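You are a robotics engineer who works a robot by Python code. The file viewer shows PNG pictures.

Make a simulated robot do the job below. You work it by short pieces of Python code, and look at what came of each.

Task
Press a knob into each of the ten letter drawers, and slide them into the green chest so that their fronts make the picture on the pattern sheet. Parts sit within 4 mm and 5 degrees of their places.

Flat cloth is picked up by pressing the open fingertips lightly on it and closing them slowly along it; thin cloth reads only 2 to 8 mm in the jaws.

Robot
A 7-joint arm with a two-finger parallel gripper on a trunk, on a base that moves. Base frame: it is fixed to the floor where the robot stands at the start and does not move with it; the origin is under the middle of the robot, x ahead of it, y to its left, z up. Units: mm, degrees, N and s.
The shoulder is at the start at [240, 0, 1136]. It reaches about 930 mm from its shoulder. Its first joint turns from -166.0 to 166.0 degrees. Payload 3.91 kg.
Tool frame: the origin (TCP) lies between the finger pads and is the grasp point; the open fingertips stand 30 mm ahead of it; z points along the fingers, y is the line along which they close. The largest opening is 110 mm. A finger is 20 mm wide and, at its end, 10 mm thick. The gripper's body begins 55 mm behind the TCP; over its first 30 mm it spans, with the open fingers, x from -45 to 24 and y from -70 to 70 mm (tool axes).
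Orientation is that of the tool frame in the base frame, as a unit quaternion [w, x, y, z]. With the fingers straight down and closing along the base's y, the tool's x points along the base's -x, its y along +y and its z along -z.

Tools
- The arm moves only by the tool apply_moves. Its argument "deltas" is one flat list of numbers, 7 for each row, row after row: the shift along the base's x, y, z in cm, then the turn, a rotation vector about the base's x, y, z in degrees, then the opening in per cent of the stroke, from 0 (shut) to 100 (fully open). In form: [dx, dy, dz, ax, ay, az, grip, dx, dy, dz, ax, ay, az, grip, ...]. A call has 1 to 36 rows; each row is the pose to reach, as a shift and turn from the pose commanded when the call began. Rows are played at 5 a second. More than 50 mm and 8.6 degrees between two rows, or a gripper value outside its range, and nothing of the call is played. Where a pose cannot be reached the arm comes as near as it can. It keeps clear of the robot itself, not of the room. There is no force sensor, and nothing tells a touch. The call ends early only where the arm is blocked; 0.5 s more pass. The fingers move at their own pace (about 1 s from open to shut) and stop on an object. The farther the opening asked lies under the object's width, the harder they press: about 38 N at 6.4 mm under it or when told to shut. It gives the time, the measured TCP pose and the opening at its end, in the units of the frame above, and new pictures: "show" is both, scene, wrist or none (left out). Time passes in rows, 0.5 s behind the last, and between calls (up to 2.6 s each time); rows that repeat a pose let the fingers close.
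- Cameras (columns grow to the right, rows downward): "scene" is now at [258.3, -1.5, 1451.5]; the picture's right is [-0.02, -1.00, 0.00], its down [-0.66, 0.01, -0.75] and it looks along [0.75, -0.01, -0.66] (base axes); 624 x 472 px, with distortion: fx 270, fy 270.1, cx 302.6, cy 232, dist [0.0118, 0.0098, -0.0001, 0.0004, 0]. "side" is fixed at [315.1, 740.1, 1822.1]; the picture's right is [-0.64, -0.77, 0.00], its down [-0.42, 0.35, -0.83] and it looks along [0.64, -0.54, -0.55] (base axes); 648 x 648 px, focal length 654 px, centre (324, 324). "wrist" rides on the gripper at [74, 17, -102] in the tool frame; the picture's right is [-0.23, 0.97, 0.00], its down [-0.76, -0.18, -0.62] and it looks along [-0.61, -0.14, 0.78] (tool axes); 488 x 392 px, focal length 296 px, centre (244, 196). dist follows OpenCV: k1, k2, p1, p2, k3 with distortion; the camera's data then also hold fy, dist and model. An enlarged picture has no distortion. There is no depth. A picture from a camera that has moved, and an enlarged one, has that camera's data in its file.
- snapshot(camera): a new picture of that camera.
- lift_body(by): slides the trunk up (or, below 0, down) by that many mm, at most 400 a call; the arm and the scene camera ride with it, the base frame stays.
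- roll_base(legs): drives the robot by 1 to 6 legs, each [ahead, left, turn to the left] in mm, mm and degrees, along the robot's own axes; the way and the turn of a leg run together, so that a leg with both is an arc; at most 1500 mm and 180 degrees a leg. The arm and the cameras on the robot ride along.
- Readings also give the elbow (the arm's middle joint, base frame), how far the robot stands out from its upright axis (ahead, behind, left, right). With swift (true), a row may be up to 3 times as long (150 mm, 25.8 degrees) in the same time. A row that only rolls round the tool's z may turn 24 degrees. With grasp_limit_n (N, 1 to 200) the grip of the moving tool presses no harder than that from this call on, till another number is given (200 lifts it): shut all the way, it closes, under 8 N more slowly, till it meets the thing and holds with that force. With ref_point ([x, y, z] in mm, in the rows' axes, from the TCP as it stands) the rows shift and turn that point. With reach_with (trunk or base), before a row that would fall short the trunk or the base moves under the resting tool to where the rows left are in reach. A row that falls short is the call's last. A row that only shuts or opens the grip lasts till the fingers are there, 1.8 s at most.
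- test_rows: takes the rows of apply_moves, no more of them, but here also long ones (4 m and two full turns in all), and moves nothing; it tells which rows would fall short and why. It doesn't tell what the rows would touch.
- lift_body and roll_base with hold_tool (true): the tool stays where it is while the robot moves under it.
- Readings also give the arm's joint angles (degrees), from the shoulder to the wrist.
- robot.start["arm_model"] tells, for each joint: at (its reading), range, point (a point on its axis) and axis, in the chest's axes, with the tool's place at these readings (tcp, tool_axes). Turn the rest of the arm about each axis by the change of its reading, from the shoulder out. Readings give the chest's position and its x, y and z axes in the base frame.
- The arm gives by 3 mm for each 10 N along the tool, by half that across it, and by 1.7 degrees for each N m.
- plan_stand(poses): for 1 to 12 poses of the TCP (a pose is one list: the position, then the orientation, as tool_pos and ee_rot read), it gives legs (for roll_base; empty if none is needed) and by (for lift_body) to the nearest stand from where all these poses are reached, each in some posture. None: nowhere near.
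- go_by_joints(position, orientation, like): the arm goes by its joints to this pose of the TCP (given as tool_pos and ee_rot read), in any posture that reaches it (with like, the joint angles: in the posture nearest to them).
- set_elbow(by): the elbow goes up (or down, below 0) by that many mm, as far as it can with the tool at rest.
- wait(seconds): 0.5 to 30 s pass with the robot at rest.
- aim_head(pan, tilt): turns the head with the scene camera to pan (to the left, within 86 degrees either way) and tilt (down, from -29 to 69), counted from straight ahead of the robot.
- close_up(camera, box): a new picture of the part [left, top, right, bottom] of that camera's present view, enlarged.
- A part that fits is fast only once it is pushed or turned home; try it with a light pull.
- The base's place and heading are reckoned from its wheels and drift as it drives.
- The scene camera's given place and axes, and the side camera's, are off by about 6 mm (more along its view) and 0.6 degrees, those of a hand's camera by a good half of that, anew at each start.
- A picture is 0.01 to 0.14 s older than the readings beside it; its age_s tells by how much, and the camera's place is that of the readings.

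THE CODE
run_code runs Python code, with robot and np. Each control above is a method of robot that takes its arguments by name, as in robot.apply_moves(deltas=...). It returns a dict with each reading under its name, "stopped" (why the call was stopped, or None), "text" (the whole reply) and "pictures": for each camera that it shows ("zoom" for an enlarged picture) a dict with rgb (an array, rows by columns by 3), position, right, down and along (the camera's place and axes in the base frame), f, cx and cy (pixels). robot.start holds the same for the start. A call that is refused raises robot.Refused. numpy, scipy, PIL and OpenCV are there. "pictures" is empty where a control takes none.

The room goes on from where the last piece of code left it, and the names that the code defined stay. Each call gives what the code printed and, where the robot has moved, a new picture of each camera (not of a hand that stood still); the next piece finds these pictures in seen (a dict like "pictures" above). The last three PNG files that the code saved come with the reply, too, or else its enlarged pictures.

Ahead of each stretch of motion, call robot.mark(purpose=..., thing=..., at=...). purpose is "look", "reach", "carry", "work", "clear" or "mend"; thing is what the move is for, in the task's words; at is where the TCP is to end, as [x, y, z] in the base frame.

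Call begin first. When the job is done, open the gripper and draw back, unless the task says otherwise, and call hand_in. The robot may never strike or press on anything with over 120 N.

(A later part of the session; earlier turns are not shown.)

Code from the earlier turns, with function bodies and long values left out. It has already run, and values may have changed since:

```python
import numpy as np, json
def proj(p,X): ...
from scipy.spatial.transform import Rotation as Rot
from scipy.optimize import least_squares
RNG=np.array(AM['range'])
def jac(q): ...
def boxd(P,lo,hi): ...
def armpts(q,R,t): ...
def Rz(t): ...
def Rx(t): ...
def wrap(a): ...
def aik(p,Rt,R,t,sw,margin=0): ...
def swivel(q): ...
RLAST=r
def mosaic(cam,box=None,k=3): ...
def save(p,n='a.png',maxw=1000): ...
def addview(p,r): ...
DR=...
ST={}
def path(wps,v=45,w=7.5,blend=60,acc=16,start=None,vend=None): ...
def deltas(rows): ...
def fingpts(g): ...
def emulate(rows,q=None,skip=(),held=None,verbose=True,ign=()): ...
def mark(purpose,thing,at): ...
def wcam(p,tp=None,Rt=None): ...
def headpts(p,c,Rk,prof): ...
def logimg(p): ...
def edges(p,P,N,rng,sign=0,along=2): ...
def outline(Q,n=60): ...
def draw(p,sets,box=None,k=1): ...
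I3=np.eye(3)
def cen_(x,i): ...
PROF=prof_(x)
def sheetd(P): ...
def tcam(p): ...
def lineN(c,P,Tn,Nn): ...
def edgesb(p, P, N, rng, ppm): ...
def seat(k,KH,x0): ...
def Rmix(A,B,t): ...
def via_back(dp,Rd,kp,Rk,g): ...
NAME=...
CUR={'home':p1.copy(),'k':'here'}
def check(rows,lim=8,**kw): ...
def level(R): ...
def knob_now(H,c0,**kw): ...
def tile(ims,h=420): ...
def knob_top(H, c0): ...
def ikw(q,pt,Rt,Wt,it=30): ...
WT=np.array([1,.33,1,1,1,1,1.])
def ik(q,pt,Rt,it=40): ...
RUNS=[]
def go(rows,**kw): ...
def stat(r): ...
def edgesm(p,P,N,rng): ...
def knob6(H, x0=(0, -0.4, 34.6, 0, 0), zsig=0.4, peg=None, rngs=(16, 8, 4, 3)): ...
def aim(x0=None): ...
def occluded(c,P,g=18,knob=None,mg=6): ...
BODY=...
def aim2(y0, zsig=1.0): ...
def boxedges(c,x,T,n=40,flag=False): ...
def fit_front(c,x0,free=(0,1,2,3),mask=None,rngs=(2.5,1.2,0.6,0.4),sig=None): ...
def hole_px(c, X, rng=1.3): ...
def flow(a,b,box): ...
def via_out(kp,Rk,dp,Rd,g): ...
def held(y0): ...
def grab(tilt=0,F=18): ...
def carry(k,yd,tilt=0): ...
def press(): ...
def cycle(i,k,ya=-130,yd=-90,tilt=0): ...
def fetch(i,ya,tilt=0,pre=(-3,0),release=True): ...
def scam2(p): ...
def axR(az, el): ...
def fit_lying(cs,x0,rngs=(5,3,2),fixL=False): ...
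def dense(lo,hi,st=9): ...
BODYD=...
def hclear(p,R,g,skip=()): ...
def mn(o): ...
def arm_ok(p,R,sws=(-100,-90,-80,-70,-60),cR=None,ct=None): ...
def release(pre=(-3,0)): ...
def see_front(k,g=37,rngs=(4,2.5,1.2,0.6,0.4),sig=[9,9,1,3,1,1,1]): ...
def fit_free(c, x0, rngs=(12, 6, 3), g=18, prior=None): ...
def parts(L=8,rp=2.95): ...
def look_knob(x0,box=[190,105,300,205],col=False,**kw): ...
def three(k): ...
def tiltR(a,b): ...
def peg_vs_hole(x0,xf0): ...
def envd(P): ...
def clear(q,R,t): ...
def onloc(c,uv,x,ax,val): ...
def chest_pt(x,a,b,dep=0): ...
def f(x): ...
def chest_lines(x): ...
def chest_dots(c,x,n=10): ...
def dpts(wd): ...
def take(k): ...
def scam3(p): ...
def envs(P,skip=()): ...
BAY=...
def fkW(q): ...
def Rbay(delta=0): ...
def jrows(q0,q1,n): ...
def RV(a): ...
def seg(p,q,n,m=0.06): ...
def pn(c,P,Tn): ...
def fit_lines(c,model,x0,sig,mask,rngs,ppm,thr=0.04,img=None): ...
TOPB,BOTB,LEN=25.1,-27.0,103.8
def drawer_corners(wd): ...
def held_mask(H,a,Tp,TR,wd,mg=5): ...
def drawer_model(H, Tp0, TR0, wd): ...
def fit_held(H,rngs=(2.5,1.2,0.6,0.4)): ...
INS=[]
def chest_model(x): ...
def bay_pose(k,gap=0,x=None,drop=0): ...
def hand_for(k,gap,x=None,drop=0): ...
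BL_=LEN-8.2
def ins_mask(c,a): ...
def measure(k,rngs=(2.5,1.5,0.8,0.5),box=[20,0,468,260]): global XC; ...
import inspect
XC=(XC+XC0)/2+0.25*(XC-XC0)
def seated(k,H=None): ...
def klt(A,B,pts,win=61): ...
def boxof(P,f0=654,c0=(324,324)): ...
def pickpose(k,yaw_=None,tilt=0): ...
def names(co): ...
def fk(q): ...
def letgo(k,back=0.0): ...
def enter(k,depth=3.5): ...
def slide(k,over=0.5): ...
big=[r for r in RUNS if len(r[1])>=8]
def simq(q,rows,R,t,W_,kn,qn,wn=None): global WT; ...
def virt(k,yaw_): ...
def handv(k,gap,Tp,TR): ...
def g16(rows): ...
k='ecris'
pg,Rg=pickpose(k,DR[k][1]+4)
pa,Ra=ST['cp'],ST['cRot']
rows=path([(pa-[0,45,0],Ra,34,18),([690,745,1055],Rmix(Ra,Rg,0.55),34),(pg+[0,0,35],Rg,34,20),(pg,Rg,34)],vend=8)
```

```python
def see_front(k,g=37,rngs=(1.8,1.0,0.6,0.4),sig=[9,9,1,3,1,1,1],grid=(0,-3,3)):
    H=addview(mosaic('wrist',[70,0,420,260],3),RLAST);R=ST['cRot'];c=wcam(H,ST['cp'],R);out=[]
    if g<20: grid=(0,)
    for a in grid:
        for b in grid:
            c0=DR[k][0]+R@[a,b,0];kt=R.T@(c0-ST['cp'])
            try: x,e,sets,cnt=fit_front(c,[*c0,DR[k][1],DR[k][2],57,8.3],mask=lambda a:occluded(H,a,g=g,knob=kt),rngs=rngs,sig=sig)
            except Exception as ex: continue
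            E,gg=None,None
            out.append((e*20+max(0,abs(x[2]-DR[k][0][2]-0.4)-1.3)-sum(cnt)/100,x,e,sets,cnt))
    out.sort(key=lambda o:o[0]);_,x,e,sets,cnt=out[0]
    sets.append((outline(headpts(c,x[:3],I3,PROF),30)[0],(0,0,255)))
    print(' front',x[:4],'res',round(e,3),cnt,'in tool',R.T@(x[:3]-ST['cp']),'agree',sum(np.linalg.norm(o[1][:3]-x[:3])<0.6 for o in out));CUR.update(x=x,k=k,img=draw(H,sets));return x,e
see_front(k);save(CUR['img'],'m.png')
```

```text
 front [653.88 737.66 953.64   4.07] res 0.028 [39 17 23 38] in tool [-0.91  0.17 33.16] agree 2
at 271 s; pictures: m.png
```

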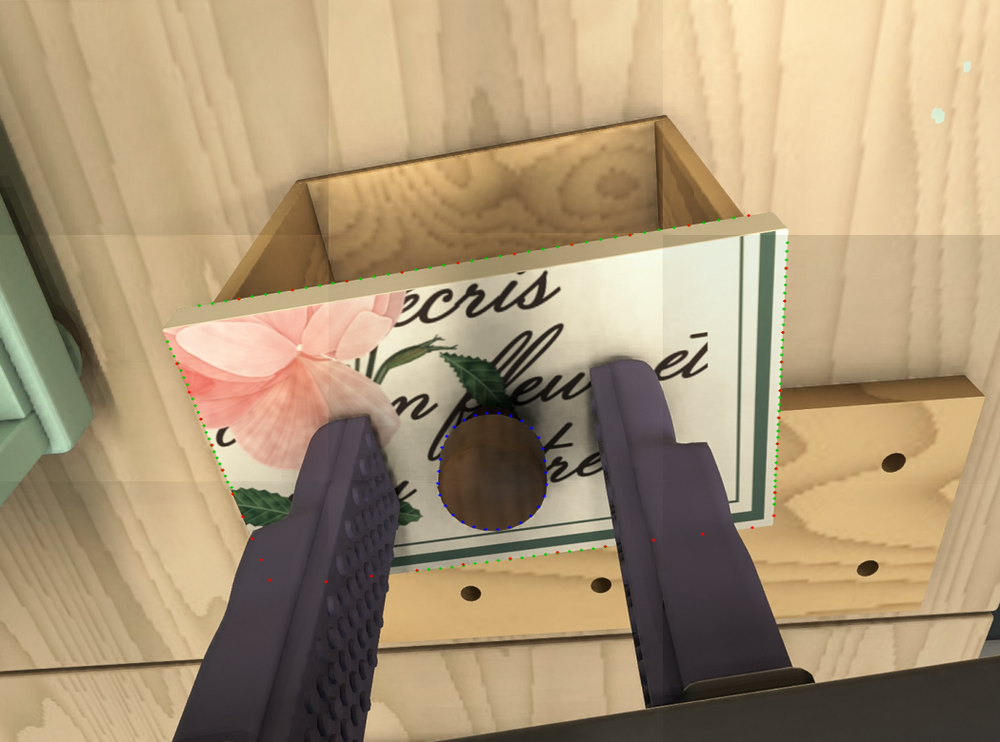

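```python
DR[k][1]=CUR['x'][3]
take(k)
p1,R1=hand_for(k,100);Rg=ST['cRot'];print(p1)
rows=path([(ST['cp']+[0,0,20],Rg,0,14),([765,700,1010],Rmix(Rg,R1,0.55),0),(p1+[-15,-24,14],R1,0,20),(p1-[0,17,0],R1,0,8),(p1,R1,0)],vend=5)
qs,w=emulate(g16(rows),held=CUR['HELD']);print(np.round(qs).astype(int)[::2])
rows3=path([(hand_for(k,0)[0],R1,0)],start=(p1,R1,0));emulate(g16(rows3),q=qs[-1])
save(CUR['img'],'m.png')
```

```text
t 271.7 p [654.66 736.99 985.1 ] err [ 1.02 -0.23 -1.94] [-0.17 -0.19  0.13] g 16.5 q [-39  95  95  58  83  89 116] sw -83 elbow z 1194 trunk 1.0  
t 272.7 p [653.84 738.49 997.1 ] err [ 0.2   1.27 -1.94] [-0.17 -0.19  0.13] g 16.5 q [-39  96  94  57  82  90 116] sw -83 elbow z 1200 trunk 1.0  
 front [653.98 737.74 966.14   4.1 ] res 0.025 [38  9 31 40] in tool [ 0.41 -0.46 32.9 ] agree 1
[892.15 721.26 920.7 ]
23 rows, ik err 0.0 end q [-96.9   55.83 112.44 116.97  36.05  24.47  90.21] swivel -84 -112 
 min [-99.57  55.83  85.59  57.37  35.55  24.47  81.31] max [-39.28  96.89 112.84 117.36  82.35  91.21 116.01] 
 near: {('hand', 'sheet'): (33, 20), ('hand', 'chest'): (37, 0), ('hand', 'table'): (20, 20), ('held', 'chest'): (0, 22), ('held', 'table'): (20, 5), ('held', 'tray'): (20, 0), ('arm', 'self'): (9, 19)}
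[[-39  97  94  57  82  90 116]
 [-44  96  90  61  77  90 110]
 [-50  93  87  68  69  87 102]
 [-58  89  86  76  62  81  95]
 [-65  85  86  84  56  73  88]
 [-73  81  88  93  51  63  84]
 [-80  75  92 101  46  52  81]
 [-87  69  98 109  42  41  82]
 [-93  63 104 113  39  33  85]
 [-98  58 109 116  36  29  88]
 [-99  56 113 117  36  26  90]
 [-97  56 112 117  36  24  90]]
5 rows, ik err 0.0 end q [-78.39  53.84 106.77 111.    36.8   13.78  88.48] swivel -113 -115 
 min [-95.45  53.84 106.77 111.    36.17  13.78  88.48] max [-78.39  55.63 112.09 116.64  36.8   23.45  90.04] 
 near: {('arm', 'table'): (23, 3), ('hand', 'sheet'): (36, 0), ('hand', 'table'): (16, 1), ('fing', 'chest'): (5, 4), ('arm', 'self'): (20, 0)}
at 273 s; pictures: scene, wrist, side, m.png
```

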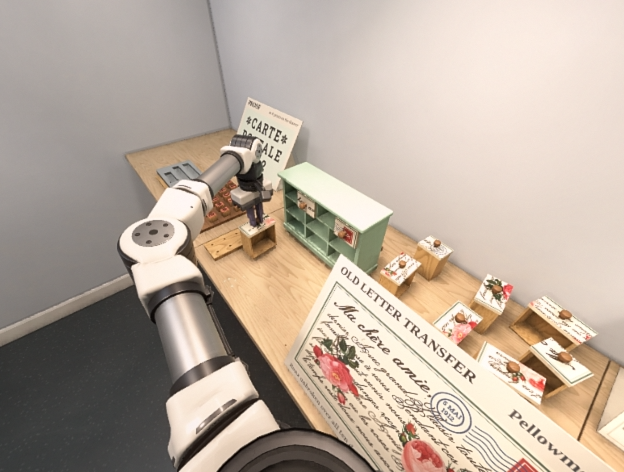

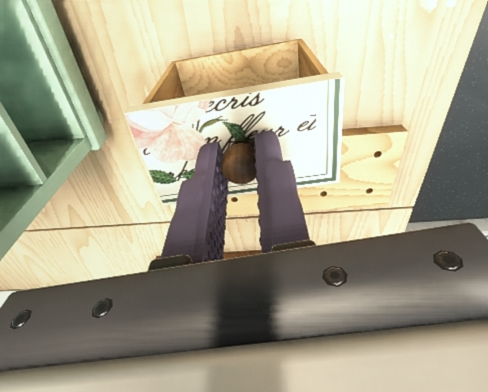

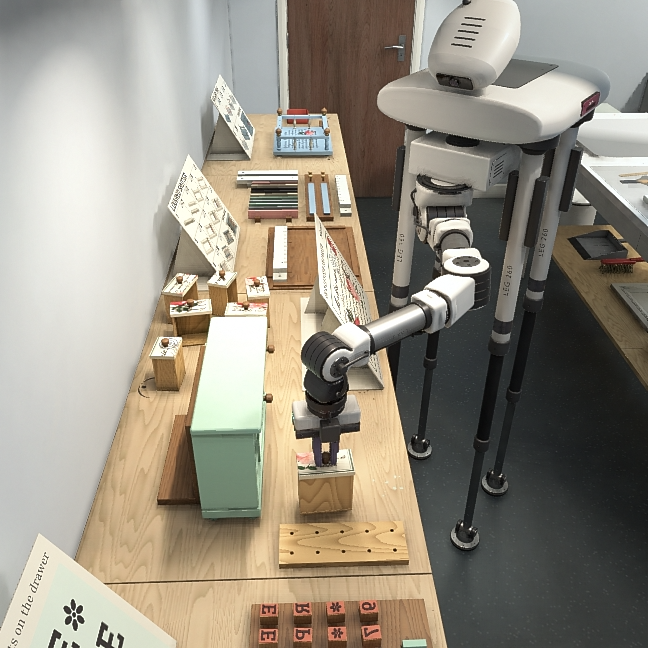

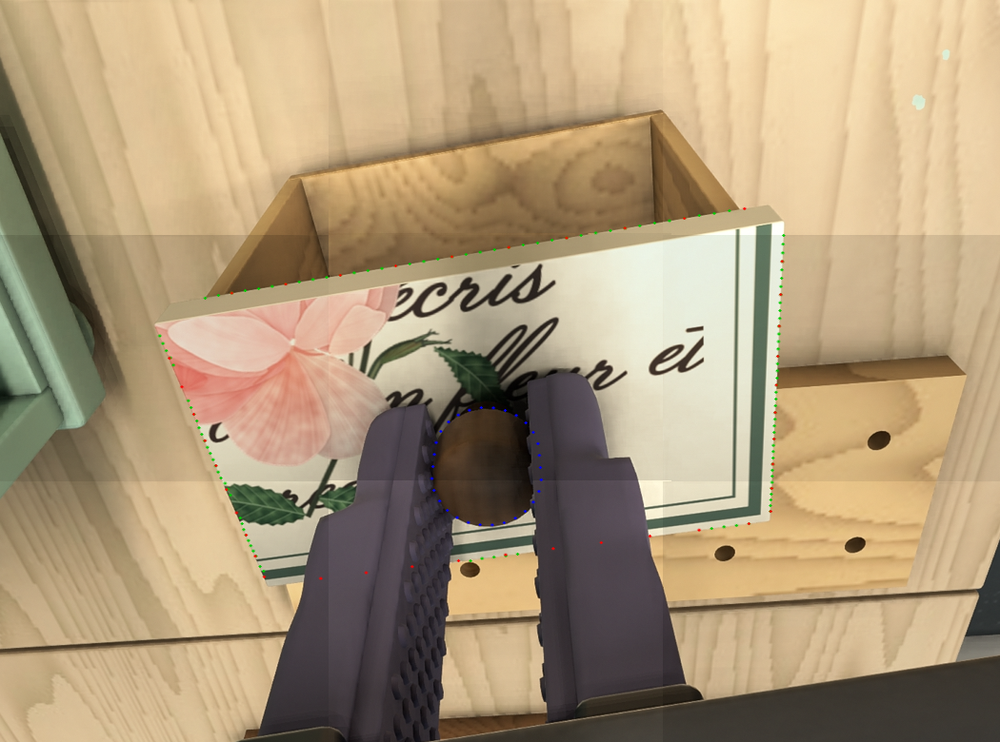

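```python
p1,R1=hand_for(k,100,drop=-1.0)
rows=path([(ST['cp']+[0,0,20],Rg,0,14),([765,700,1010],Rmix(Rg,R1,0.55),0),(p1+[-15,-24,14],R1,0,20),(p1-[0,17,-1],R1,0,8),(p1,R1,0)],vend=5)
def bring(k,rows):
    t=robot.test_rows(deltas=deltas(rows))['text'];assert 'every row is in reach' in t,t
    mark('carry',NAME[k]+' to its bay',rows[-1][0]);go(rows)
    measure(k,rngs=(3.5,2,1,0.5));save(CUR['img'],'m.png')
bring(k,rows)
```

```text
t 277.7 p [892.35 721.03 921.5 ] err [ 0.2  -0.22 -0.2 ] [ 0.12  0.08 -0.3 ] g 16.5 q [-104   41  108  117   63   37   71] sw -131 elbow z 885 trunk 1.0  
 held [-0.68 -1.32  2.32 -0.01 -0.28  0.01] med 0.09 {'b110': (30, -0.0), 'b210': (1, 2.3), 'b211': (26, 0.2), 'f001': (30, 0.1), 'f011': (30, 0.0), 'f101': (5, -1.5), 'f110': (30, 0.0)}
 chest [786.12 859.93 893.64   0.13   0.21   0.07] sd [0.13 0.33 0.09] med 0.28 114 
 back off: up -0.49 left -0.13 gap 0.1 | front up -0.10 left -0.03 out 95.7 | ang [-0.05  0.22  0.07]
at 278 s; pictures: scene, wrist, side, m.png
```

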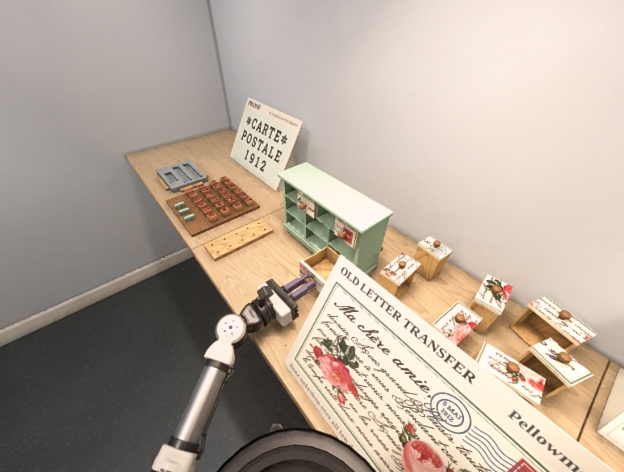

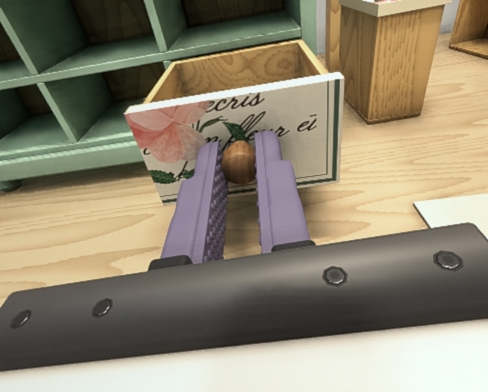

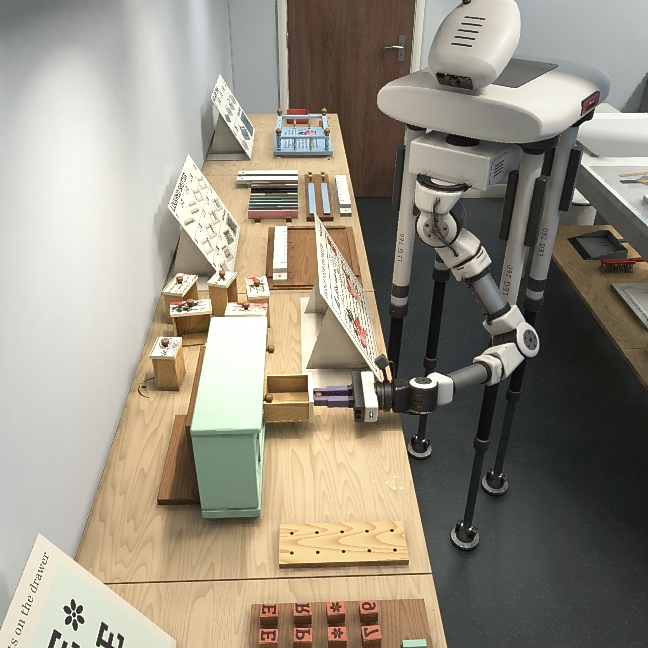

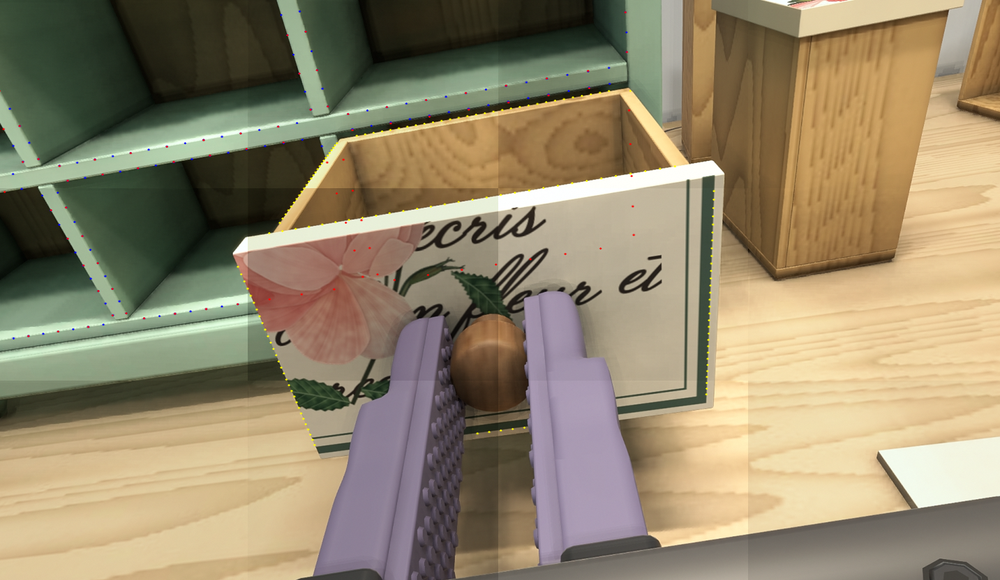

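```python
def fit_lines(c,model,x0,sig,mask,rngs,ppm,thr=0.04,img=None,cap=None):
    x=np.array(x0,float);x0=x.copy();sig=np.array(sig,float);h,w=c['rgb'].shape[:2];q=c if img is None else img
    for rng in rngs:
        P,Tn,lab=model(x);a,n=pn(c,P,Tn);ok=(a[:,0]>8)&(a[:,1]>8)&(a[:,0]<w-8)&(a[:,1]<h-8)&~mask(a,P)
        idx=np.where(ok)[0];E,g=edges(q,a[idx],n[idx],max(2,rng*ppm),along=0.6*ppm)
        if cap is not None and rng>cap[1]:
            m_=np.array([lab[i][0]==cap[0] for i in idx])
            if m_.any(): E[m_],g[m_]=edges(q,a[idx[m_]],n[idx[m_]],max(2,cap[1]*ppm),along=0.6*ppm)
        idx=idx[g>thr];E=E[g>thr];sc=max(0.6,rng*ppm*0.3)
        def res(x):
            P,Tn,_=model(x);a,n=pn(c,P[idx],Tn[idx]);return ((E-a)*n).sum(1)
        def f(x):
            r=res(x);return np.r_[np.sign(r)*sc*np.sqrt(np.log1p((r/sc)**2))/1.5,(x-x0)/sig]
        s_=least_squares(f,x,x_scale=np.minimum(sig,1));x=s_.x
    r=res(x);sd=np.sqrt(np.diag(np.linalg.inv(s_.jac.T@s_.jac)))
    return x,r,np.array(lab)[idx],E,sd
def fit_held(H,rngs=(2.0,1.2,0.6,0.4)):
    t=tcam(H);model,mask=drawer_model(H,CUR['Tp'],CUR['TR'],CUR['wd'])
    x,r,lab,E,sd=fit_lines(t,model,np.zeros(6),[.5,.5,.5,0.7,1.5,0.7],mask,rngs,H['f']/190,thr=0.025,cap=('f',0.6))
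    print(' held',x,'med',round(np.median(np.abs(r)),2),{str(l):(int((lab==l).sum()),round(float(np.median(r[lab==l])),1)) for l in np.unique(lab)})
    return CUR['Tp']+x[:3],RV(x[3:6])@CUR['TR'],[(E,(255,255,0))],float(np.median(np.abs(r)))
def measure(k,rngs=(2.5,1.5,0.8,0.5),box=[20,0,468,260],held=True):
    global XC
    H=addview(mosaic('wrist',box,3.2),RLAST);logimg(H);R=ST['cRot'];CUR['H']=H
    Tp,TR,s1,e=fit_held(H) if held else (CUR['Tp'],CUR['TR'],[],0);c=wcam(H,ST['cp'],R)
    mask=lambda a,P:held_mask(H,a,Tp,TR,CUR['wd'])|ins_mask(c,a)
    x,r,lab,E,sd=fit_lines(c,chest_model,XC,[3,3,3,0.4,0.05,0.05,0.25,0.25],mask,rngs,H['f']/290)
    CUR['Tp'],CUR['TR']=Tp,TR;XC=x.copy()
    c_,Rd=bay_pose(k,0);Rh=R@TR;ph=ST['cp']+R@Tp;back=Rd.T@(ph+Rh@[0,0,-LEN]-c_);front=Rd.T@(ph-c_);ang=np.degrees(Rot.from_matrix(Rd.T@Rh).as_rotvec())
    CUR.update(back=back,front=front,ang=ang,ok=e<0.5 and np.median(np.abs(r))<0.5 and sd[[0,2]].max()<0.6,img=draw(H,s1+[(E,(0,0,255)),(proj(c,chest_model(x)[0][::2]),(255,0,0))]))
    print(' chest',x[[0,1,2,3,6,7]],'sd',sd[:3],'med',round(np.median(np.abs(r)),2),len(r),'\n back off: up %.2f left %.2f gap %.1f | front up %.2f left %.2f out %.1f | ang'%(back[0],back[1],back[2]+8.2,*front),ang)
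CUR['Tp']=CUR['Tp']-[-0.68,-1.32,2.32];CUR['TR']=RV([0.01,0.28,-0.01])@CUR['TR']
measure(k);save(CUR['img'],'m.png')
rows3=path([(hand_for(k,0)[0],ST['cRot'],0)]);_=emulate(g16(rows3))
```

```text
held [-0.    0.09 -0.1   0.44 -0.4   0.11] med 0.12 {'b110': (30, -0.0), 'b210': (26, -0.2), 'b211': (26, 0.1), 'f001': (30, -0.1), 'f011': (30, -0.0), 'f101': (8, 0.6), 'f110': (30, -0.1)}
 chest [786.13 859.94 893.64   0.12   0.18   0.08] sd [0.13 0.33 0.08] med 0.23 114 
 back off: up 0.02 left -0.68 gap 2.5 | front up 0.64 left -1.41 out 98.1 | ang [ 0.4   0.34 -0.02]
5 rows, ik err 0.0 end q [-83.61  40.06 100.33 110.88  69.48  25.92  64.37] swivel -131 -132 
 min [-102.93   40.05  100.33  110.88   63.62   25.92   64.37] max [-83.61  40.84 107.25 116.64  69.48  35.93  69.89] 
 near: {('arm', 'table'): (16, 4), ('hand', 'sheet'): (36, 0), ('hand', 'table'): (16, 2), ('fing', 'chest'): (7, 4), ('arm', 'self'): (5, 0)}
at 278 s; pictures: m.png
```

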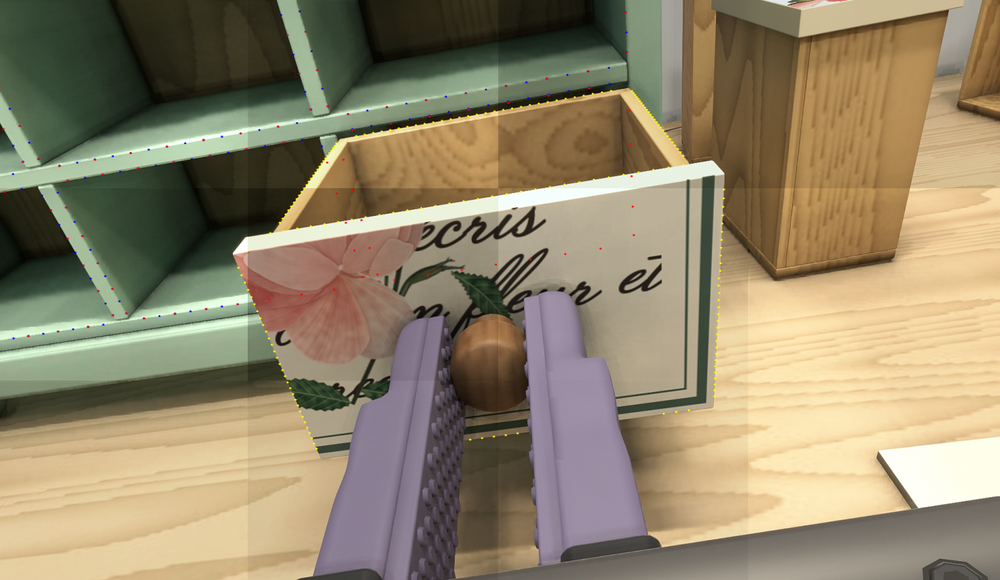

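```python
def enter(k,depth=3.5):
    p,R=hand_for(k,BL_-depth)
    mark('carry',NAME[k]+' into its bay',hand_for(k,0,drop=0.8)[0])
    gap0=CUR['back'][2]+8.2
    pa,_=hand_for(k,BL_+max(1.8,0.5*gap0))
    go([(pa,R,0),(pa*0.6+p*0.4,R,0),(p,R,0)])
    xc=XC.copy();measure(k,rngs=(3,1.8,0.9,0.5),held=False);print(' chest shift',(XC-xc)[:3])
    return CUR['ok'] and CUR['back'][2]+8.2<-(depth-1.6) and abs(XC[1]-xc[1])<1.8
def finish(k):
    ok=enter(k);im1=CUR['img'];print(ok)
    if ok:
        slide(k);seated(k)
        save(np.concatenate([np.array(im1),np.array(CUR['img'])],0),'m.png')
    else: save(im1,'m.png')
finish(k)
```

```text
t 278.8 p [891.17 728.04 919.8 ] err [ 0.68  0.78 -1.09] [-0.22  0.1   0.11] g 16.5 q [-103   41  107  116   63   37   71] sw -131 elbow z 888 trunk 1.0  
 chest [787.39 860.97 893.93  -0.2    0.33   0.04] sd [0.13 0.34 0.08] med 0.3 113 
 back off: up -0.36 left 1.32 gap -2.9 | front up -0.08 left 0.75 out 92.7 | ang [ 0.32  0.15 -0.04]
 chest shift [1.26 1.02 0.29]
True
 stroke {('arm', 'table'): 13, ('hand', 'table'): 14, ('fing', 'chest'): 6, ('arm', 'self'): 6}
t 281.2 p [890.95 818.8  920.1 ] err [-0.42 -1.68 -0.62] [0.03 0.21 0.15] g 16.5 q [-84  39 100 110  68  27  66] sw -133 elbow z 885 trunk 1.0  
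 chest [787.7  862.28 892.75  -0.08   0.27   0.08] sd [0.09 0.32 0.13] med 0.22 61 | front up 0.56 left 0.28 out 0.95 [-0.12 -0.06  0.04]
at 281 s; pictures: scene, wrist, side, m.png
```

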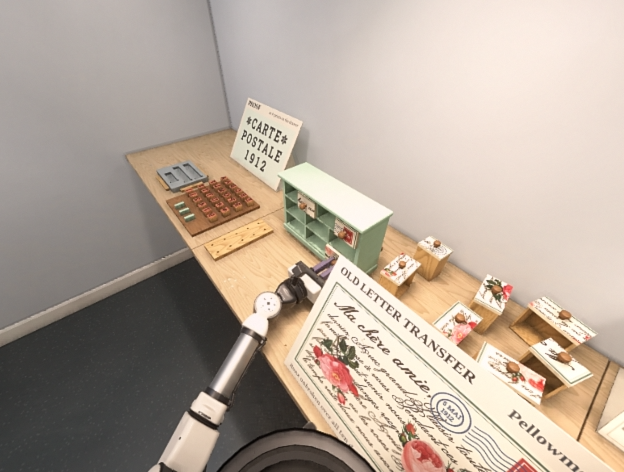

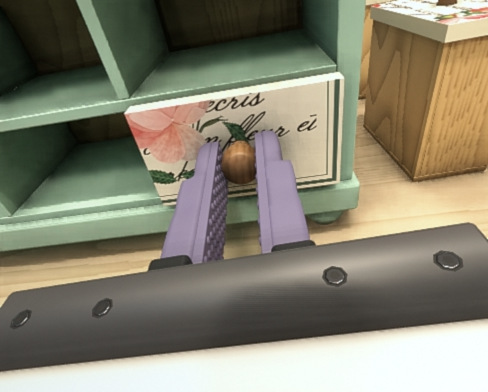

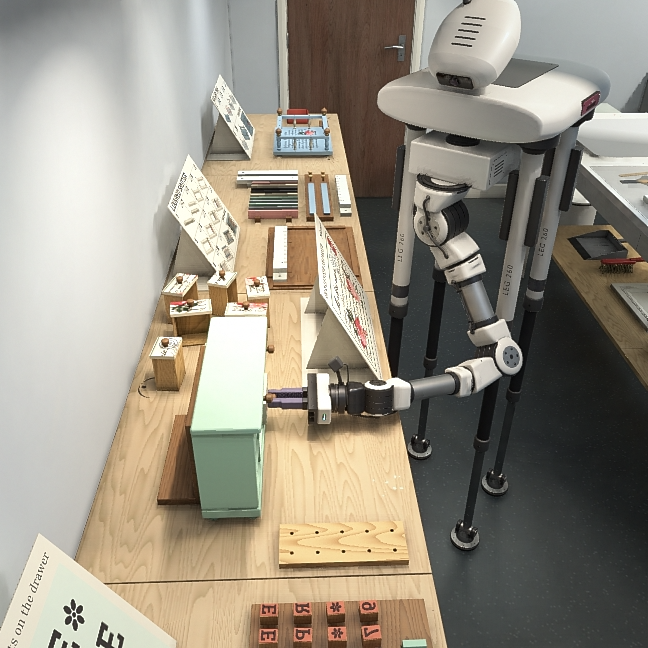

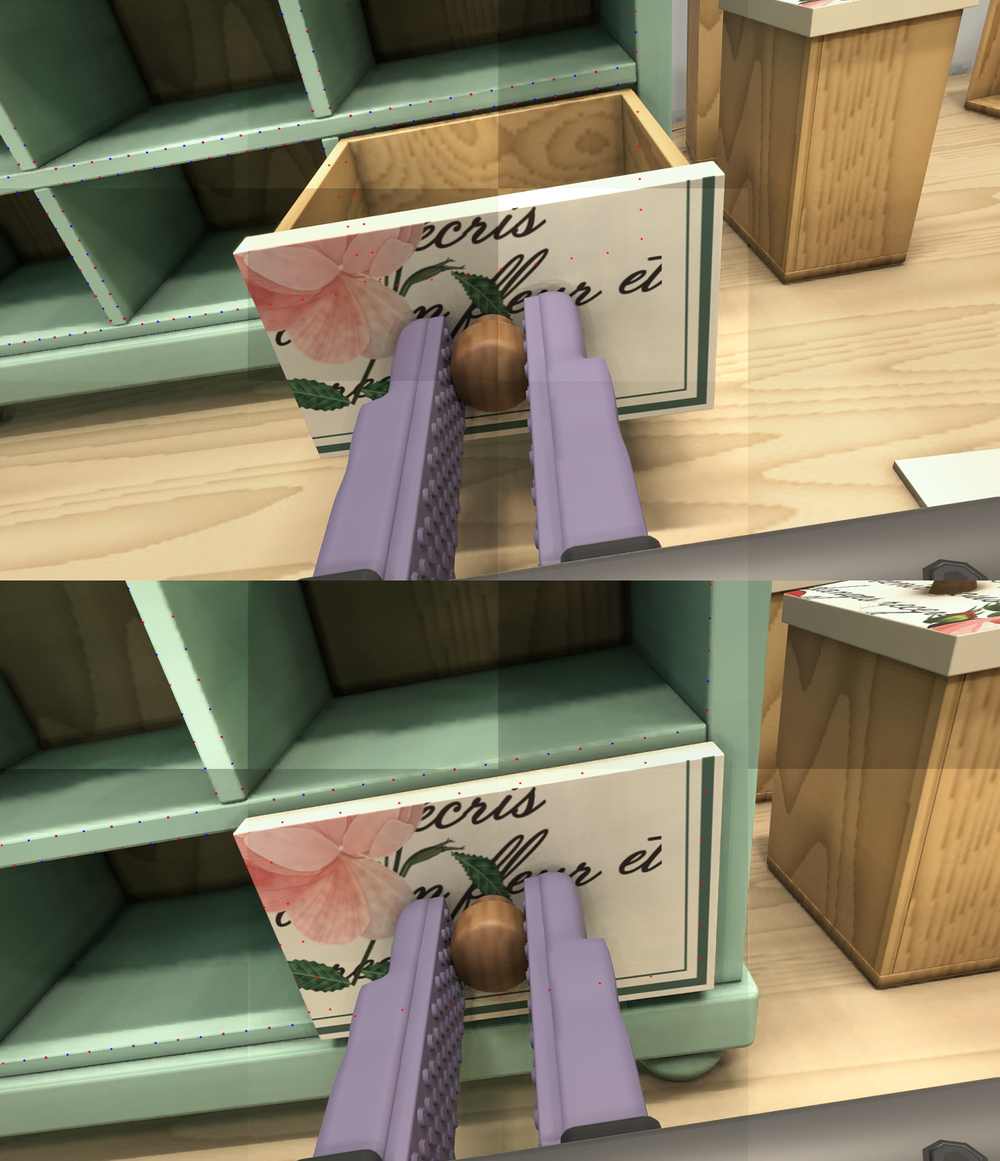

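```python
import time
big=[r for r in RUNS if len(r[1])>=8]
MID=RNG.mean(1);HR=(RNG[:,1]-RNG[:,0])/2
def sim2(q,rows,R,t,par,trace=False):
    w0=np.exp(np.r_[0,par[:6]]);kl=par[6];kc=par[7];km=par[8];out=[]
    q=q.copy()
    for p,Rt,g in rows:
        pt,Rt_=R.T@(p-t),R.T@Rt
        for it in range(6):
            p_,R_,J,ps=jac(q);e=np.r_[pt-p_,300*Rot.from_matrix(Rt_@R_.T).as_rotvec()];n=np.linalg.norm(e)
            if n<0.3 and it>0: break
            e=e*min(1,30/max(n,1e-9))
            dq=np.degrees(w0*(J.T@np.linalg.solve((J*w0)@J.T+4*np.eye(6),e)))
            if it==0:
                nv=np.linalg.svd(J)[2][-1];z=(q-MID)/HR
                mg=np.minimum(q-RNG[:,0],RNG[:,1]-q)
                gr=-kc*z-kl*np.sign(z)*np.maximum(0,1-mg/par[9]);gr[5]+=km*np.sign(q[5])*np.cos(np.radians(min(90,abs(q[5]))))
                dq=dq+nv*(nv@gr)
            q=np.clip(q+dq,RNG[:,0],RNG[:,1])
        out.append(q.copy())
    return np.array(out) if trace else q
def rs(par): return np.array([wrap(swivel(sim2(r[0],r[1],r[3],r[4],par))-swivel(r[2])) for r in big])
t0=time.time();P0=np.array([np.log(.33),0,0,0,0,0,0,0,0,25.]);print(np.round(rs(P0)),time.time()-t0)
s_=least_squares(lambda x:np.r_[rs(x),(x-P0)/np.array([1,1,1,1,1,1,5,5,5,10])],P0,diff_step=None,x_scale=[.3]*6+[1,1,1,5],max_nfev=12,loss='soft_l1',f_scale=4,jac=lambda x:np.stack([(np.r_[rs(x+d),(x+d-P0)/np.array([1,1,1,1,1,1,5,5,5,10])]-np.r_[rs(x),(x-P0)/np.array([1,1,1,1,1,1,5,5,5,10])])/d.sum() for d in np.diag([.05]*6+[.2,.1,.1,1])],1)) if time.time()-t0<0.35 else None
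print(time.time()-t0)
if s_ is not None: print(s_.x,np.exp(s_.x[:6]),np.round(rs(s_.x)))
save(CUR['img'],'m.png')
```

```text
[  1.  -3. -11.   1.   5.  -5.   6.   4.  -2.  -1.  -0.   7.  -2.   2.  -5.   1. -12.  -1.   6. -15.  11.  -3.   3.   3.   1.  -3.  -0.   0.  14.  18.   0. -14.  19.
   0.] 0.8787658214569092
0.8794300556182861
at 281 s; pictures: m.png
```

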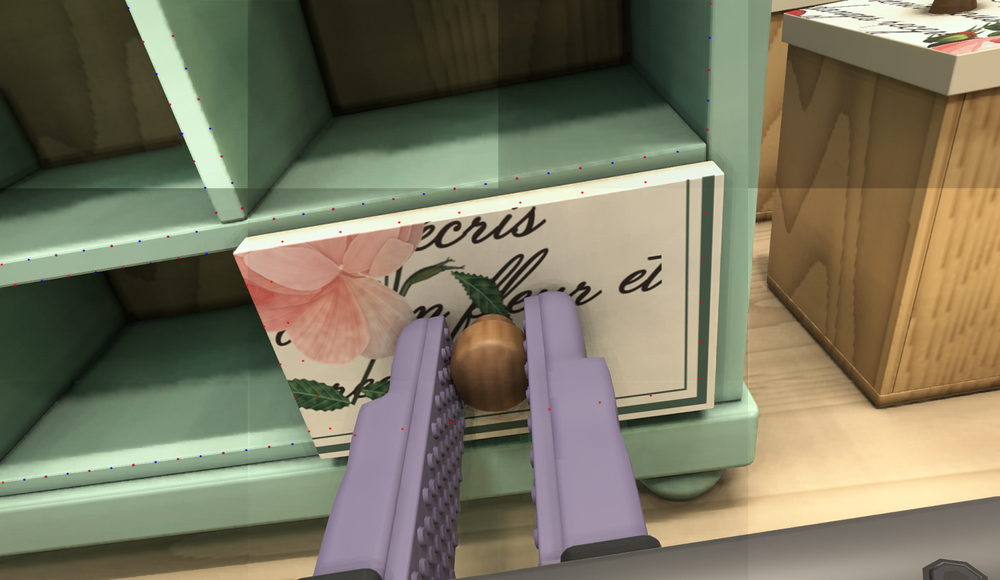

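```python
SP=np.array([1,1,1,1,1,1,5,5,5,10.]);DD=np.array([.05]*6+[.2,.1,.1,1])
def gn(x,n):
    for i in range(n):
        r0=rs(x);J=np.stack([(rs(x+d)-r0)/d.sum() for d in np.diag(DD)],1);wv=1/np.sqrt(np.sqrt(1+(r0/4)**2))
        A=np.r_[J*wv[:,None],np.diag(1.5/SP)];b=-np.r_[r0*wv,(x-P0)*1.5/SP]
        dx=np.linalg.lstsq(A,b,rcond=None)[0];dx*=min(1,0.7/np.abs(dx[:6]).max());x=x+dx;print(np.round(np.sqrt((r0**2).mean()),1),np.round(x,2))
    print(np.round(rs(x)));return x
PAR=gn(P0,4)
save(CUR['img'],'m.png')
```

```text
7.5 [-1.33 -0.28  0.   -0.53 -0.7  -0.49  0.82  0.19 -0.02 25.  ]
5.2 [-1.6  -0.95  0.   -1.12 -1.4  -1.    2.16  0.35 -0.3  26.12]
3.5 [-1.44 -1.35 -0.   -1.3  -1.52 -1.21  5.25  0.41 -0.62 17.98]
3.3 [-0.81 -0.66 -0.   -0.6  -0.86 -0.63  6.39  0.32 -0.44 19.  ]
[-1. -0. -2. -1.  1. -4.  1.  1.  0. -1.  1.  3.  2. -0. -3. -2. -6. -1. -2. -4.  3.  0. -2.  1. -1. -1.  1.  0. 12.  3.  0. -1.  0.  1.]
at 281 s; pictures: m.png
```

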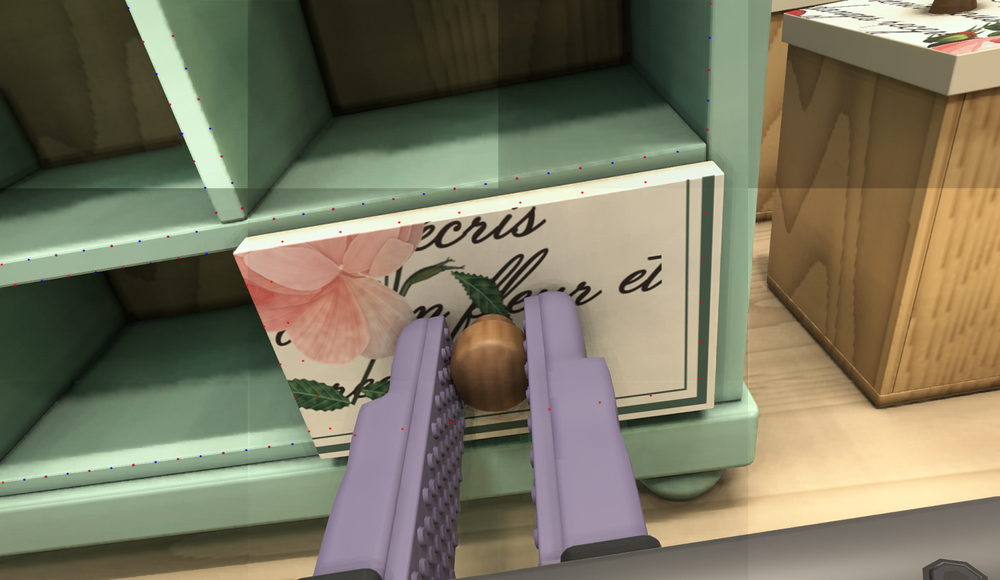

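```python
PAR=gn(PAR,3)
def emulate(rows,q=None,skip=(),held=None,verbose=True,ign=()):
    q=ST['q'].copy() if q is None else q;R,t=ST['cR'],ST['ct'];worst={};err=0;prev=None
    qs=sim2(q,rows,R,t,PAR,trace=True)
    for i,(p,Rt,g) in enumerate(rows):
        sub=[(p,Rt,qs[i])] if prev is None else [((p+prev[0])/2,Rot.from_matrix([Rt,prev[1]]).mean().as_matrix(),(qs[i]+qs[i-1])/2),(p,Rt,qs[i])]
        prev=(p,Rt);err=max(err,np.linalg.norm(fkW(qs[i])[0]-p))
        for pp,RR,q in sub:
            ua,fa,ps=armpts(q,R,t)
            parts={'arm':(np.r_[ua[1:],fa[:-1]],50),'elbow':(ps[3:4],75),'hand':(BODY@RR.T+pp,0),'fing':(fingpts(g)@RR.T+pp,0)}
            if held is not None: parts['held']=(held@RR.T+pp,0)
            for n,(P,rad) in parts.items():
                for k,d in envs(P,skip).items():
                    if (n,k) in ign: continue
                    d=d.min()-rad
                    if d<worst.get((n,k),(1e9,))[0]: worst[(n,k)]=(round(float(d)),i)
            d=clear(q,R,t)[1]
            if d<worst.get(('arm','self'),(1e9,))[0]: worst[('arm','self')]=(round(float(d)),i)
    if verbose: print(len(rows),'rows, err',round(err,1),'end q',np.round(qs[-1]).astype(int),'sw',round(swivel(qs[0])),round(swivel(qs[-1])),'min',np.round(qs.min(0)).astype(int),'max',np.round(qs.max(0)).astype(int),'\n near:',{'-'.join(k):v for k,v in worst.items() if v[0]<45})
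    return qs,worst
save(CUR['img'],'m.png')
```

```text
2.9 [-0.13 -0.12 -0.   -0.01 -0.16 -0.04  6.78  0.24 -0.38 21.16]
2.8 [-0.8  -0.52 -0.01 -0.54 -0.8  -0.55  4.99  0.21  0.06 23.56]
2.8 [-0.83 -0.64 -0.   -0.63 -0.87 -0.67  5.64  0.18 -0.11 23.45]
[-2.  0. -1. -1.  2. -2.  2.  1.  0. -0.  1.  3.  2.  0. -2. -2. -5.  0. -0. -4.  4. -1. -3.  1.  0. -1.  1.  0. 13.  1. -0. -0. -0.  1.]
at 281 s; pictures: m.png
```

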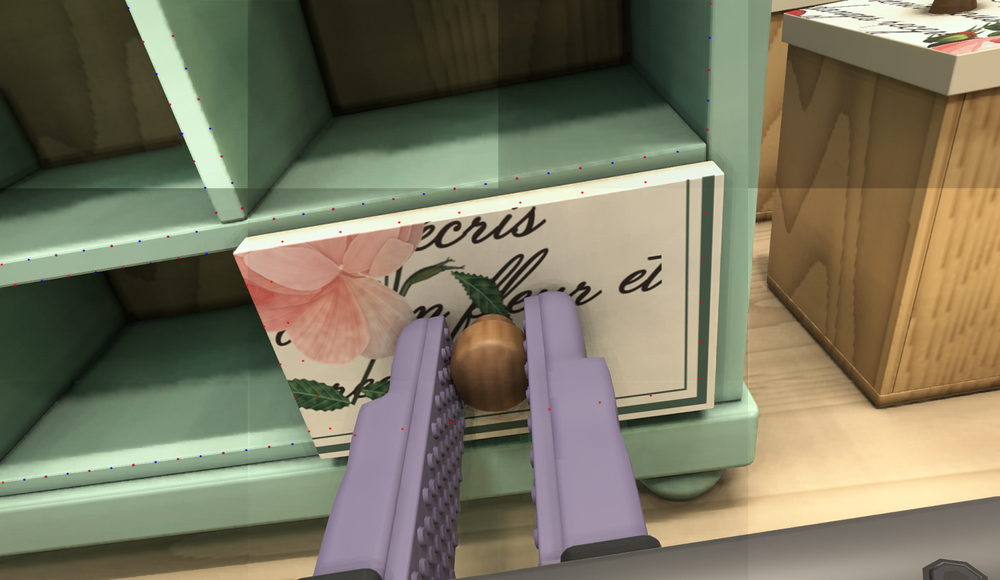

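```python
from scipy.interpolate import BSpline
from scipy.optimize import minimize
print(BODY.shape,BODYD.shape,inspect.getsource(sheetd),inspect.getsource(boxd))
_envs0=envs
def envs(P,skip=()):
    e=_envs0(P,skip);d=np.full(P.shape[:-1],1e3)
    for k_,wd in INS:
        if k_ in skip: continue
        c_=bay_pose(k_)[0];d=np.minimum(d,np.minimum(boxd(P,c_-[10,19,10],c_+[10,0,10]),boxd(P,c_-[wd/2,0,28.5],c_+[wd/2,8,28.5])))
    e['ins']=d;return e
def RxRd(th,ps):
    th,ps=np.radians(th),np.radians(ps);z=np.zeros_like(th);c,s=np.cos(ps),np.sin(ps);C,S_=np.cos(th),np.sin(th)
    X=np.stack([c,C*s,S_*s],-1);Z=np.stack([z,S_,-C],-1);return np.stack([X,np.cross(Z,X),Z],-1)
def thps(R,near):
    th=np.degrees(np.arctan2(R[1,2],-R[2,2]));x=Rx(-np.radians(th))@R[:,0];ps=np.degrees(np.arctan2(x[1],x[0]));return th,near+wrap(ps-near)
def plan(A,B,d0,d1,vias,g,held=None,skip=(),req=24,v=47,w=8.0,vend=6,it=45,extra=None):
    # A,B: (p,R,psi near); d0,d1: straight leads (vectors); vias: [u,v,z,theta,psi]
    a=np.r_[A[0],thps(A[1],A[2])];b=np.r_[B[0],thps(B[1],B[2])];vias=np.array(vias,float);m=len(vias)+4
    kn=np.r_[[0]*3,np.linspace(0,1,m-2),[1]*3];s=np.linspace(0,1,56);Bm=BSpline(kn,np.eye(m),3)(s);SC=np.array([1,1,1,v/w,v/w])
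    ea=Rot.from_matrix(RxRd(a[3],a[4]).T@A[1]).as_rotvec();eb=Rot.from_matrix(RxRd(b[3],b[4]).T@B[1]).as_rotvec()
    PTS=np.concatenate([BODYD[::2],fingpts(g)]+([held] if held is not None else []));nb=len(BODYD[::2])
    def curve(x,Bm=Bm,s=s):
        C=np.r_[[a],[a+np.r_[d0,0,0]],x.reshape(-1,5)/SC,[b+np.r_[d1,0,0]],[b]];X=Bm@C
        return X,RxRd(X[:,3],X[:,4])@Rot.from_rotvec(ea*(1-s[:,None])+eb*s[:,None]).as_matrix()
    def dists(X,R):
        P=np.einsum('nij,pj->npi',R,PTS)+X[:,None,:3];e=envs(P,skip)
        return np.concatenate([np.stack([d[:,:nb].min(1),d[:,nb:].min(1)],1) for d in e.values()],1)
    X,R=curve((vias*SC).ravel());D=dists(X,R);Da,Db=D[0],D[-1]
    def cost(x):
        X,R=curve(x);dX=np.diff(X,axis=0)*SC;lp=np.linalg.norm(dX[:,:3],axis=1);lr=np.sqrt((dX[:,3:]**2).sum(1)+1e-6);L=(lp**4+lr**4+1e-9)**.25
        la=np.r_[0,np.cumsum(lp)];need=np.minimum(req,np.minimum(Da+0.35*np.maximum(0,la-np.linalg.norm(d0)*0.6)[:,None]-1.5,Db+0.35*np.maximum(0,la[-1]-la-np.linalg.norm(d1)*0.6)[:,None]-1.5))
        viol=np.maximum(0,need-dists(X,R));n_=np.linalg.norm(dX,axis=1)+1e-6;T=dX/n_[:,None]
        bend=((np.diff(T,axis=0)**2).sum(1)/(n_[1:]+n_[:-1])*2).sum()
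        return (L.sum()+0.25*lp.sum()+0.1*lr.sum()+900*bend+0.5*(viol**2).sum()+(0 if extra is None else extra(X,R)))/v
    r=minimize(lambda y:cost(y*50),(vias*SC).ravel()/50,method='L-BFGS-B',options=dict(maxiter=it,eps=2e-3));x=r.x*50
    s2=np.linspace(0,1,240);X,R=curve(x,BSpline(kn,np.eye(m),3)(s2),s2)
    wps=[(X[i,:3],R[i],g,0) for i in range(1,len(X))];f=1
    while True:
        rows=path(wps,v=v*f,w=w*f,start=(A[0],A[1],g),vend=vend)
        if len(rows)<=36: break
        f*=1.03
    print(' cost',round(r.fun,1),'rows',len(rows),'speed x',round(f,2),'vias',np.round(x.reshape(-1,5)/SC).astype(int).tolist())
    return rows,f>1.05
k='pend';pg,Rg,Tp,TR,HL=virt(k,DR[k][1])
t0=time.time()
INS.append(('ecris',101))
rows,sw=plan((ST['cp'],ST['cRot'],90),(pg,Rg,3),[0,-35,0],[0,0,45],[[890,750,960,80,85],[900,740,1100,45,60],[980,830,1160,15,25],[1030,940,1120,0,3]],34,skip=(k,))
INS.pop()
print(time.time()-t0);qs,w=emulate(rows,skip=(k,));print(np.round([r[0] for r in rows]).astype(int)[::2].tolist())
save(CUR['img'],'m.png')
```

```text
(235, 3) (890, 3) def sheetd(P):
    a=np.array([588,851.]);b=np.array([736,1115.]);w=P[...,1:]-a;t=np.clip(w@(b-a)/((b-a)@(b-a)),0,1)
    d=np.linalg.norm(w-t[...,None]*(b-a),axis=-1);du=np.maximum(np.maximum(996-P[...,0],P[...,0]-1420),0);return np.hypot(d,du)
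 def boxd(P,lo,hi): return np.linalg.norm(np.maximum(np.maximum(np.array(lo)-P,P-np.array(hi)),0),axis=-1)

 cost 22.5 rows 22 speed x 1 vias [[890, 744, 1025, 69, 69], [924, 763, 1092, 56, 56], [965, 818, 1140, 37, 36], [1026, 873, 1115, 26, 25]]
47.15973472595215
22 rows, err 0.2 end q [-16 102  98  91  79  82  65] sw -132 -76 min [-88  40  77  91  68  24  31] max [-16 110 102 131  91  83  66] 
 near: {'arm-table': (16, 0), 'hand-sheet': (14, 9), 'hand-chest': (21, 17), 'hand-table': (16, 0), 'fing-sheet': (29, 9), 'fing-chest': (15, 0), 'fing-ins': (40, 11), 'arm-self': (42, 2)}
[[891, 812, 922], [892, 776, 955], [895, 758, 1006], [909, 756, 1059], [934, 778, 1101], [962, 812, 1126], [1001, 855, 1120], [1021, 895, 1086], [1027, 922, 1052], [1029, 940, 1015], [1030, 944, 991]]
at 281 s; pictures: m.png
```

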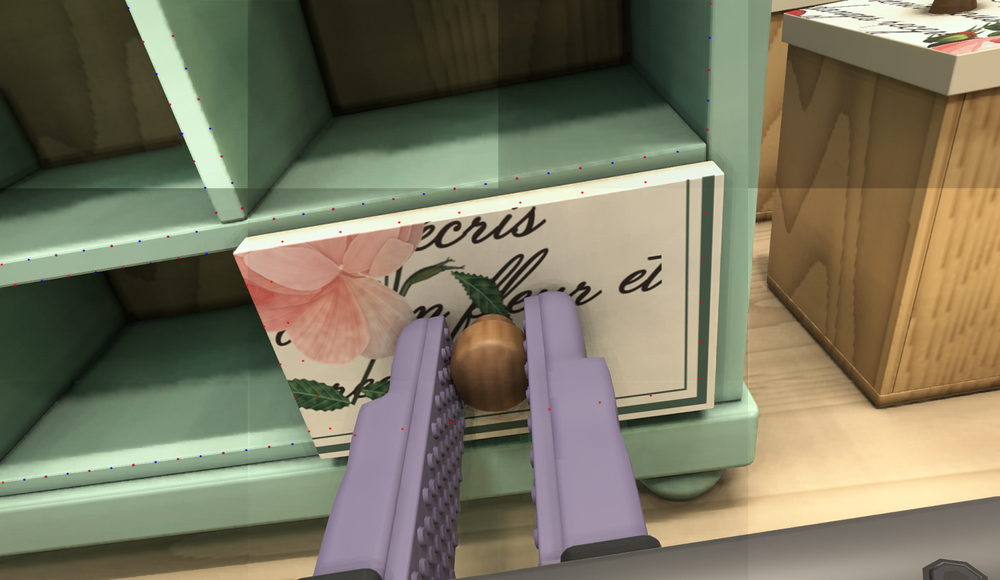

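```python
def drawd(P,skip=()):
    d=np.full(P.shape[:-1],1e3);lo=P[...,2]<1030
    if not lo.any(): return d
    Pl=P[lo];dl=np.full(len(Pl),1e3)
    for k,(c,a,wd) in DR.items():
        if k in skip: continue
        nr=(np.abs(Pl[:,:2]-c[:2])<110).all(1)
        if not nr.any(): continue
        Q=(Pl[nr]-np.r_[c[:2],0])@Rz(np.radians(a));dl[nr]=np.minimum(dl[nr],np.minimum(boxd(Q,[-29,-wd/2,840],[29,wd/2,c[2]]),boxd(Q,[-10,-10,840],[10,10,c[2]+19])))
    d[lo]=dl;return d
def boxd(P,lo,hi):
    x=np.maximum(np.maximum(lo[0]-P[...,0],P[...,0]-hi[0]),0);y=np.maximum(np.maximum(lo[1]-P[...,1],P[...,1]-hi[1]),0);z=np.maximum(np.maximum(lo[2]-P[...,2],P[...,2]-hi[2]),0);return np.sqrt(x*x+y*y+z*z)
def envs(P,skip=()):
    e=_envs0(P,skip);d=np.full(P.shape[:-1],1e3);nr=(P[...,1]>780)&(P[...,0]<1000)&(P[...,2]<1120)
    if nr.any():
        Pl=P[nr];dl=np.full(len(Pl),1e3)
        for k_,wd in INS:
            if k_ in skip: continue
            c_=np.array([787+BAY[k_][0],853,921+60*BAY[k_][1]]);dl=np.minimum(dl,np.minimum(boxd(Pl,c_-[10,20,10],c_+[10,0,10]),boxd(Pl,c_-[wd/2,1,28.5],c_+[wd/2,8,28.5])))
        d[nr]=dl
    e['ins']=d;return e
def plan(A,B,d0,d1,vias,g,held=None,skip=(),req=32,v=47,w=8.0,vend=6,it=35,extra=None):
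    a=np.r_[A[0],thps(A[1],A[2])];b=np.r_[B[0],thps(B[1],B[2])];vias=np.array(vias,float);m=len(vias)+6
    kn=np.r_[[0]*3,np.linspace(0,1,m-2),[1]*3];s=np.r_[0,np.linspace(0.07,0.93,54),1];Bm=BSpline(kn,np.eye(m),3)(s);SC=np.array([1,1,1,v/w,v/w])
    ea=Rot.from_matrix(RxRd(a[3],a[4]).T@A[1]).as_rotvec();eb=Rot.from_matrix(RxRd(b[3],b[4]).T@B[1]).as_rotvec()
    PTS=np.concatenate([BODYD[::2],fingpts(g)]+([held] if held is not None else []));nb=len(BODYD[::2]);D0,D1=np.r_[d0,0,0],np.r_[d1,0,0]
    def curve(x,Bm=Bm,s=s):
        C=np.r_[[a,a+0.35*D0,a+D0],x.reshape(-1,5)/SC,[b+D1,b+0.35*D1,b]];X=Bm@C;u=np.clip((s[:,None]-0.2)/0.6,0,1)
        return X,RxRd(X[:,3],X[:,4])@Rot.from_rotvec(ea*(1-u)+eb*u).as_matrix()
    def dists(X,R):
        P=PTS@R.transpose(0,2,1)+X[:,None,:3];e=envs(P,skip)
        return np.concatenate([np.stack([d[:,:nb].min(1),d[:,nb:].min(1)],1) for d in e.values()],1)
    X,R=curve((vias*SC).ravel());D=dists(X,R);Da,Db=D[0],D[-1]
    def cost(x):
        X,R=curve(x);dX=np.diff(X,axis=0)*SC;lp=np.linalg.norm(dX[:,:3],axis=1);lr=np.sqrt((dX[:,3:]**2).sum(1)+1e-6);L=(lp**4+lr**4+1e-9)**.25
        la=np.r_[0,np.cumsum(lp)];need=np.minimum(req,np.minimum(Da+0.2*np.maximum(0,la-np.linalg.norm(d0))[:,None]-1.5,Db+0.2*np.maximum(0,la[-1]-la-np.linalg.norm(d1))[:,None]-1.5))
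        viol=np.maximum(0,need-dists(X,R));n_=np.linalg.norm(dX,axis=1)+1e-6;T=dX/n_[:,None]
        bend=((np.diff(T,axis=0)**2).sum(1)/(n_[1:]+n_[:-1])*2).sum()
        return (L.sum()+0.25*lp.sum()+0.1*lr.sum()+900*bend+0.5*(viol**2).sum()+(0 if extra is None else extra(X,R)))/v
    r=minimize(lambda y:cost(y*50),(vias*SC).ravel()/50,method='L-BFGS-B',options=dict(maxiter=it,eps=2e-3,maxfun=1100));x=r.x*50
    s2=np.linspace(0,1,240);X,R=curve(x,BSpline(kn,np.eye(m),3)(s2),s2)
    wps=[(X[i,:3],R[i],g,0) for i in range(1,len(X))];f=1
    while True:
        rows=path(wps,v=v*f,w=w*f,start=(A[0],A[1],g),vend=vend)
        if len(rows)<=36: break
        f*=1.03
    print(' cost',round(r.fun,1),'rows',len(rows),'speed x',round(f,2),'vias',np.round(x.reshape(-1,5)/SC).astype(int).tolist())
    return rows,f>1.05
BODY=BODYD
t0=time.time()
rows,sw=plan((ST['cp'],ST['cRot'],90),(pg,Rg,3),[0,-30,0],[0,0,50],[[890,744,1010,72,72],[924,763,1100,56,56],[965,818,1150,37,36],[1026,883,1125,20,20]],34,skip=(k,))
print(time.time()-t0);qs,w=emulate(rows,skip=(k,));print(np.round([r[0] for r in rows]).astype(int)[::2].tolist())
save(CUR['img'],'m.png')
```

```text
 cost 23.0 rows 23 speed x 1 vias [[884, 739, 1018, 68, 72], [917, 761, 1109, 53, 56], [977, 825, 1147, 35, 38], [1016, 860, 1125, 26, 28]]
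10.812432289123535
23 rows, err 0.3 end q [-16 101  97  91  79  82  65] sw -133 -77 min [-88  39  76  91  68  25  30] max [-16 110 102 130  88  84  66] 
 near: {'arm-table': (14, 0), 'hand-sheet': (22, 9), 'hand-chest': (21, 18), 'hand-table': (16, 0), 'fing-sheet': (32, 9), 'fing-chest': (14, 0), 'arm-self': (42, 2)}
[[891, 812, 921], [889, 777, 951], [889, 755, 1000], [899, 751, 1055], [925, 771, 1104], [959, 805, 1132], [997, 845, 1132], [1017, 882, 1100], [1025, 914, 1066], [1028, 936, 1033], [1030, 944, 999], [1030, 944, 987]]
at 281 s; pictures: m.png
```

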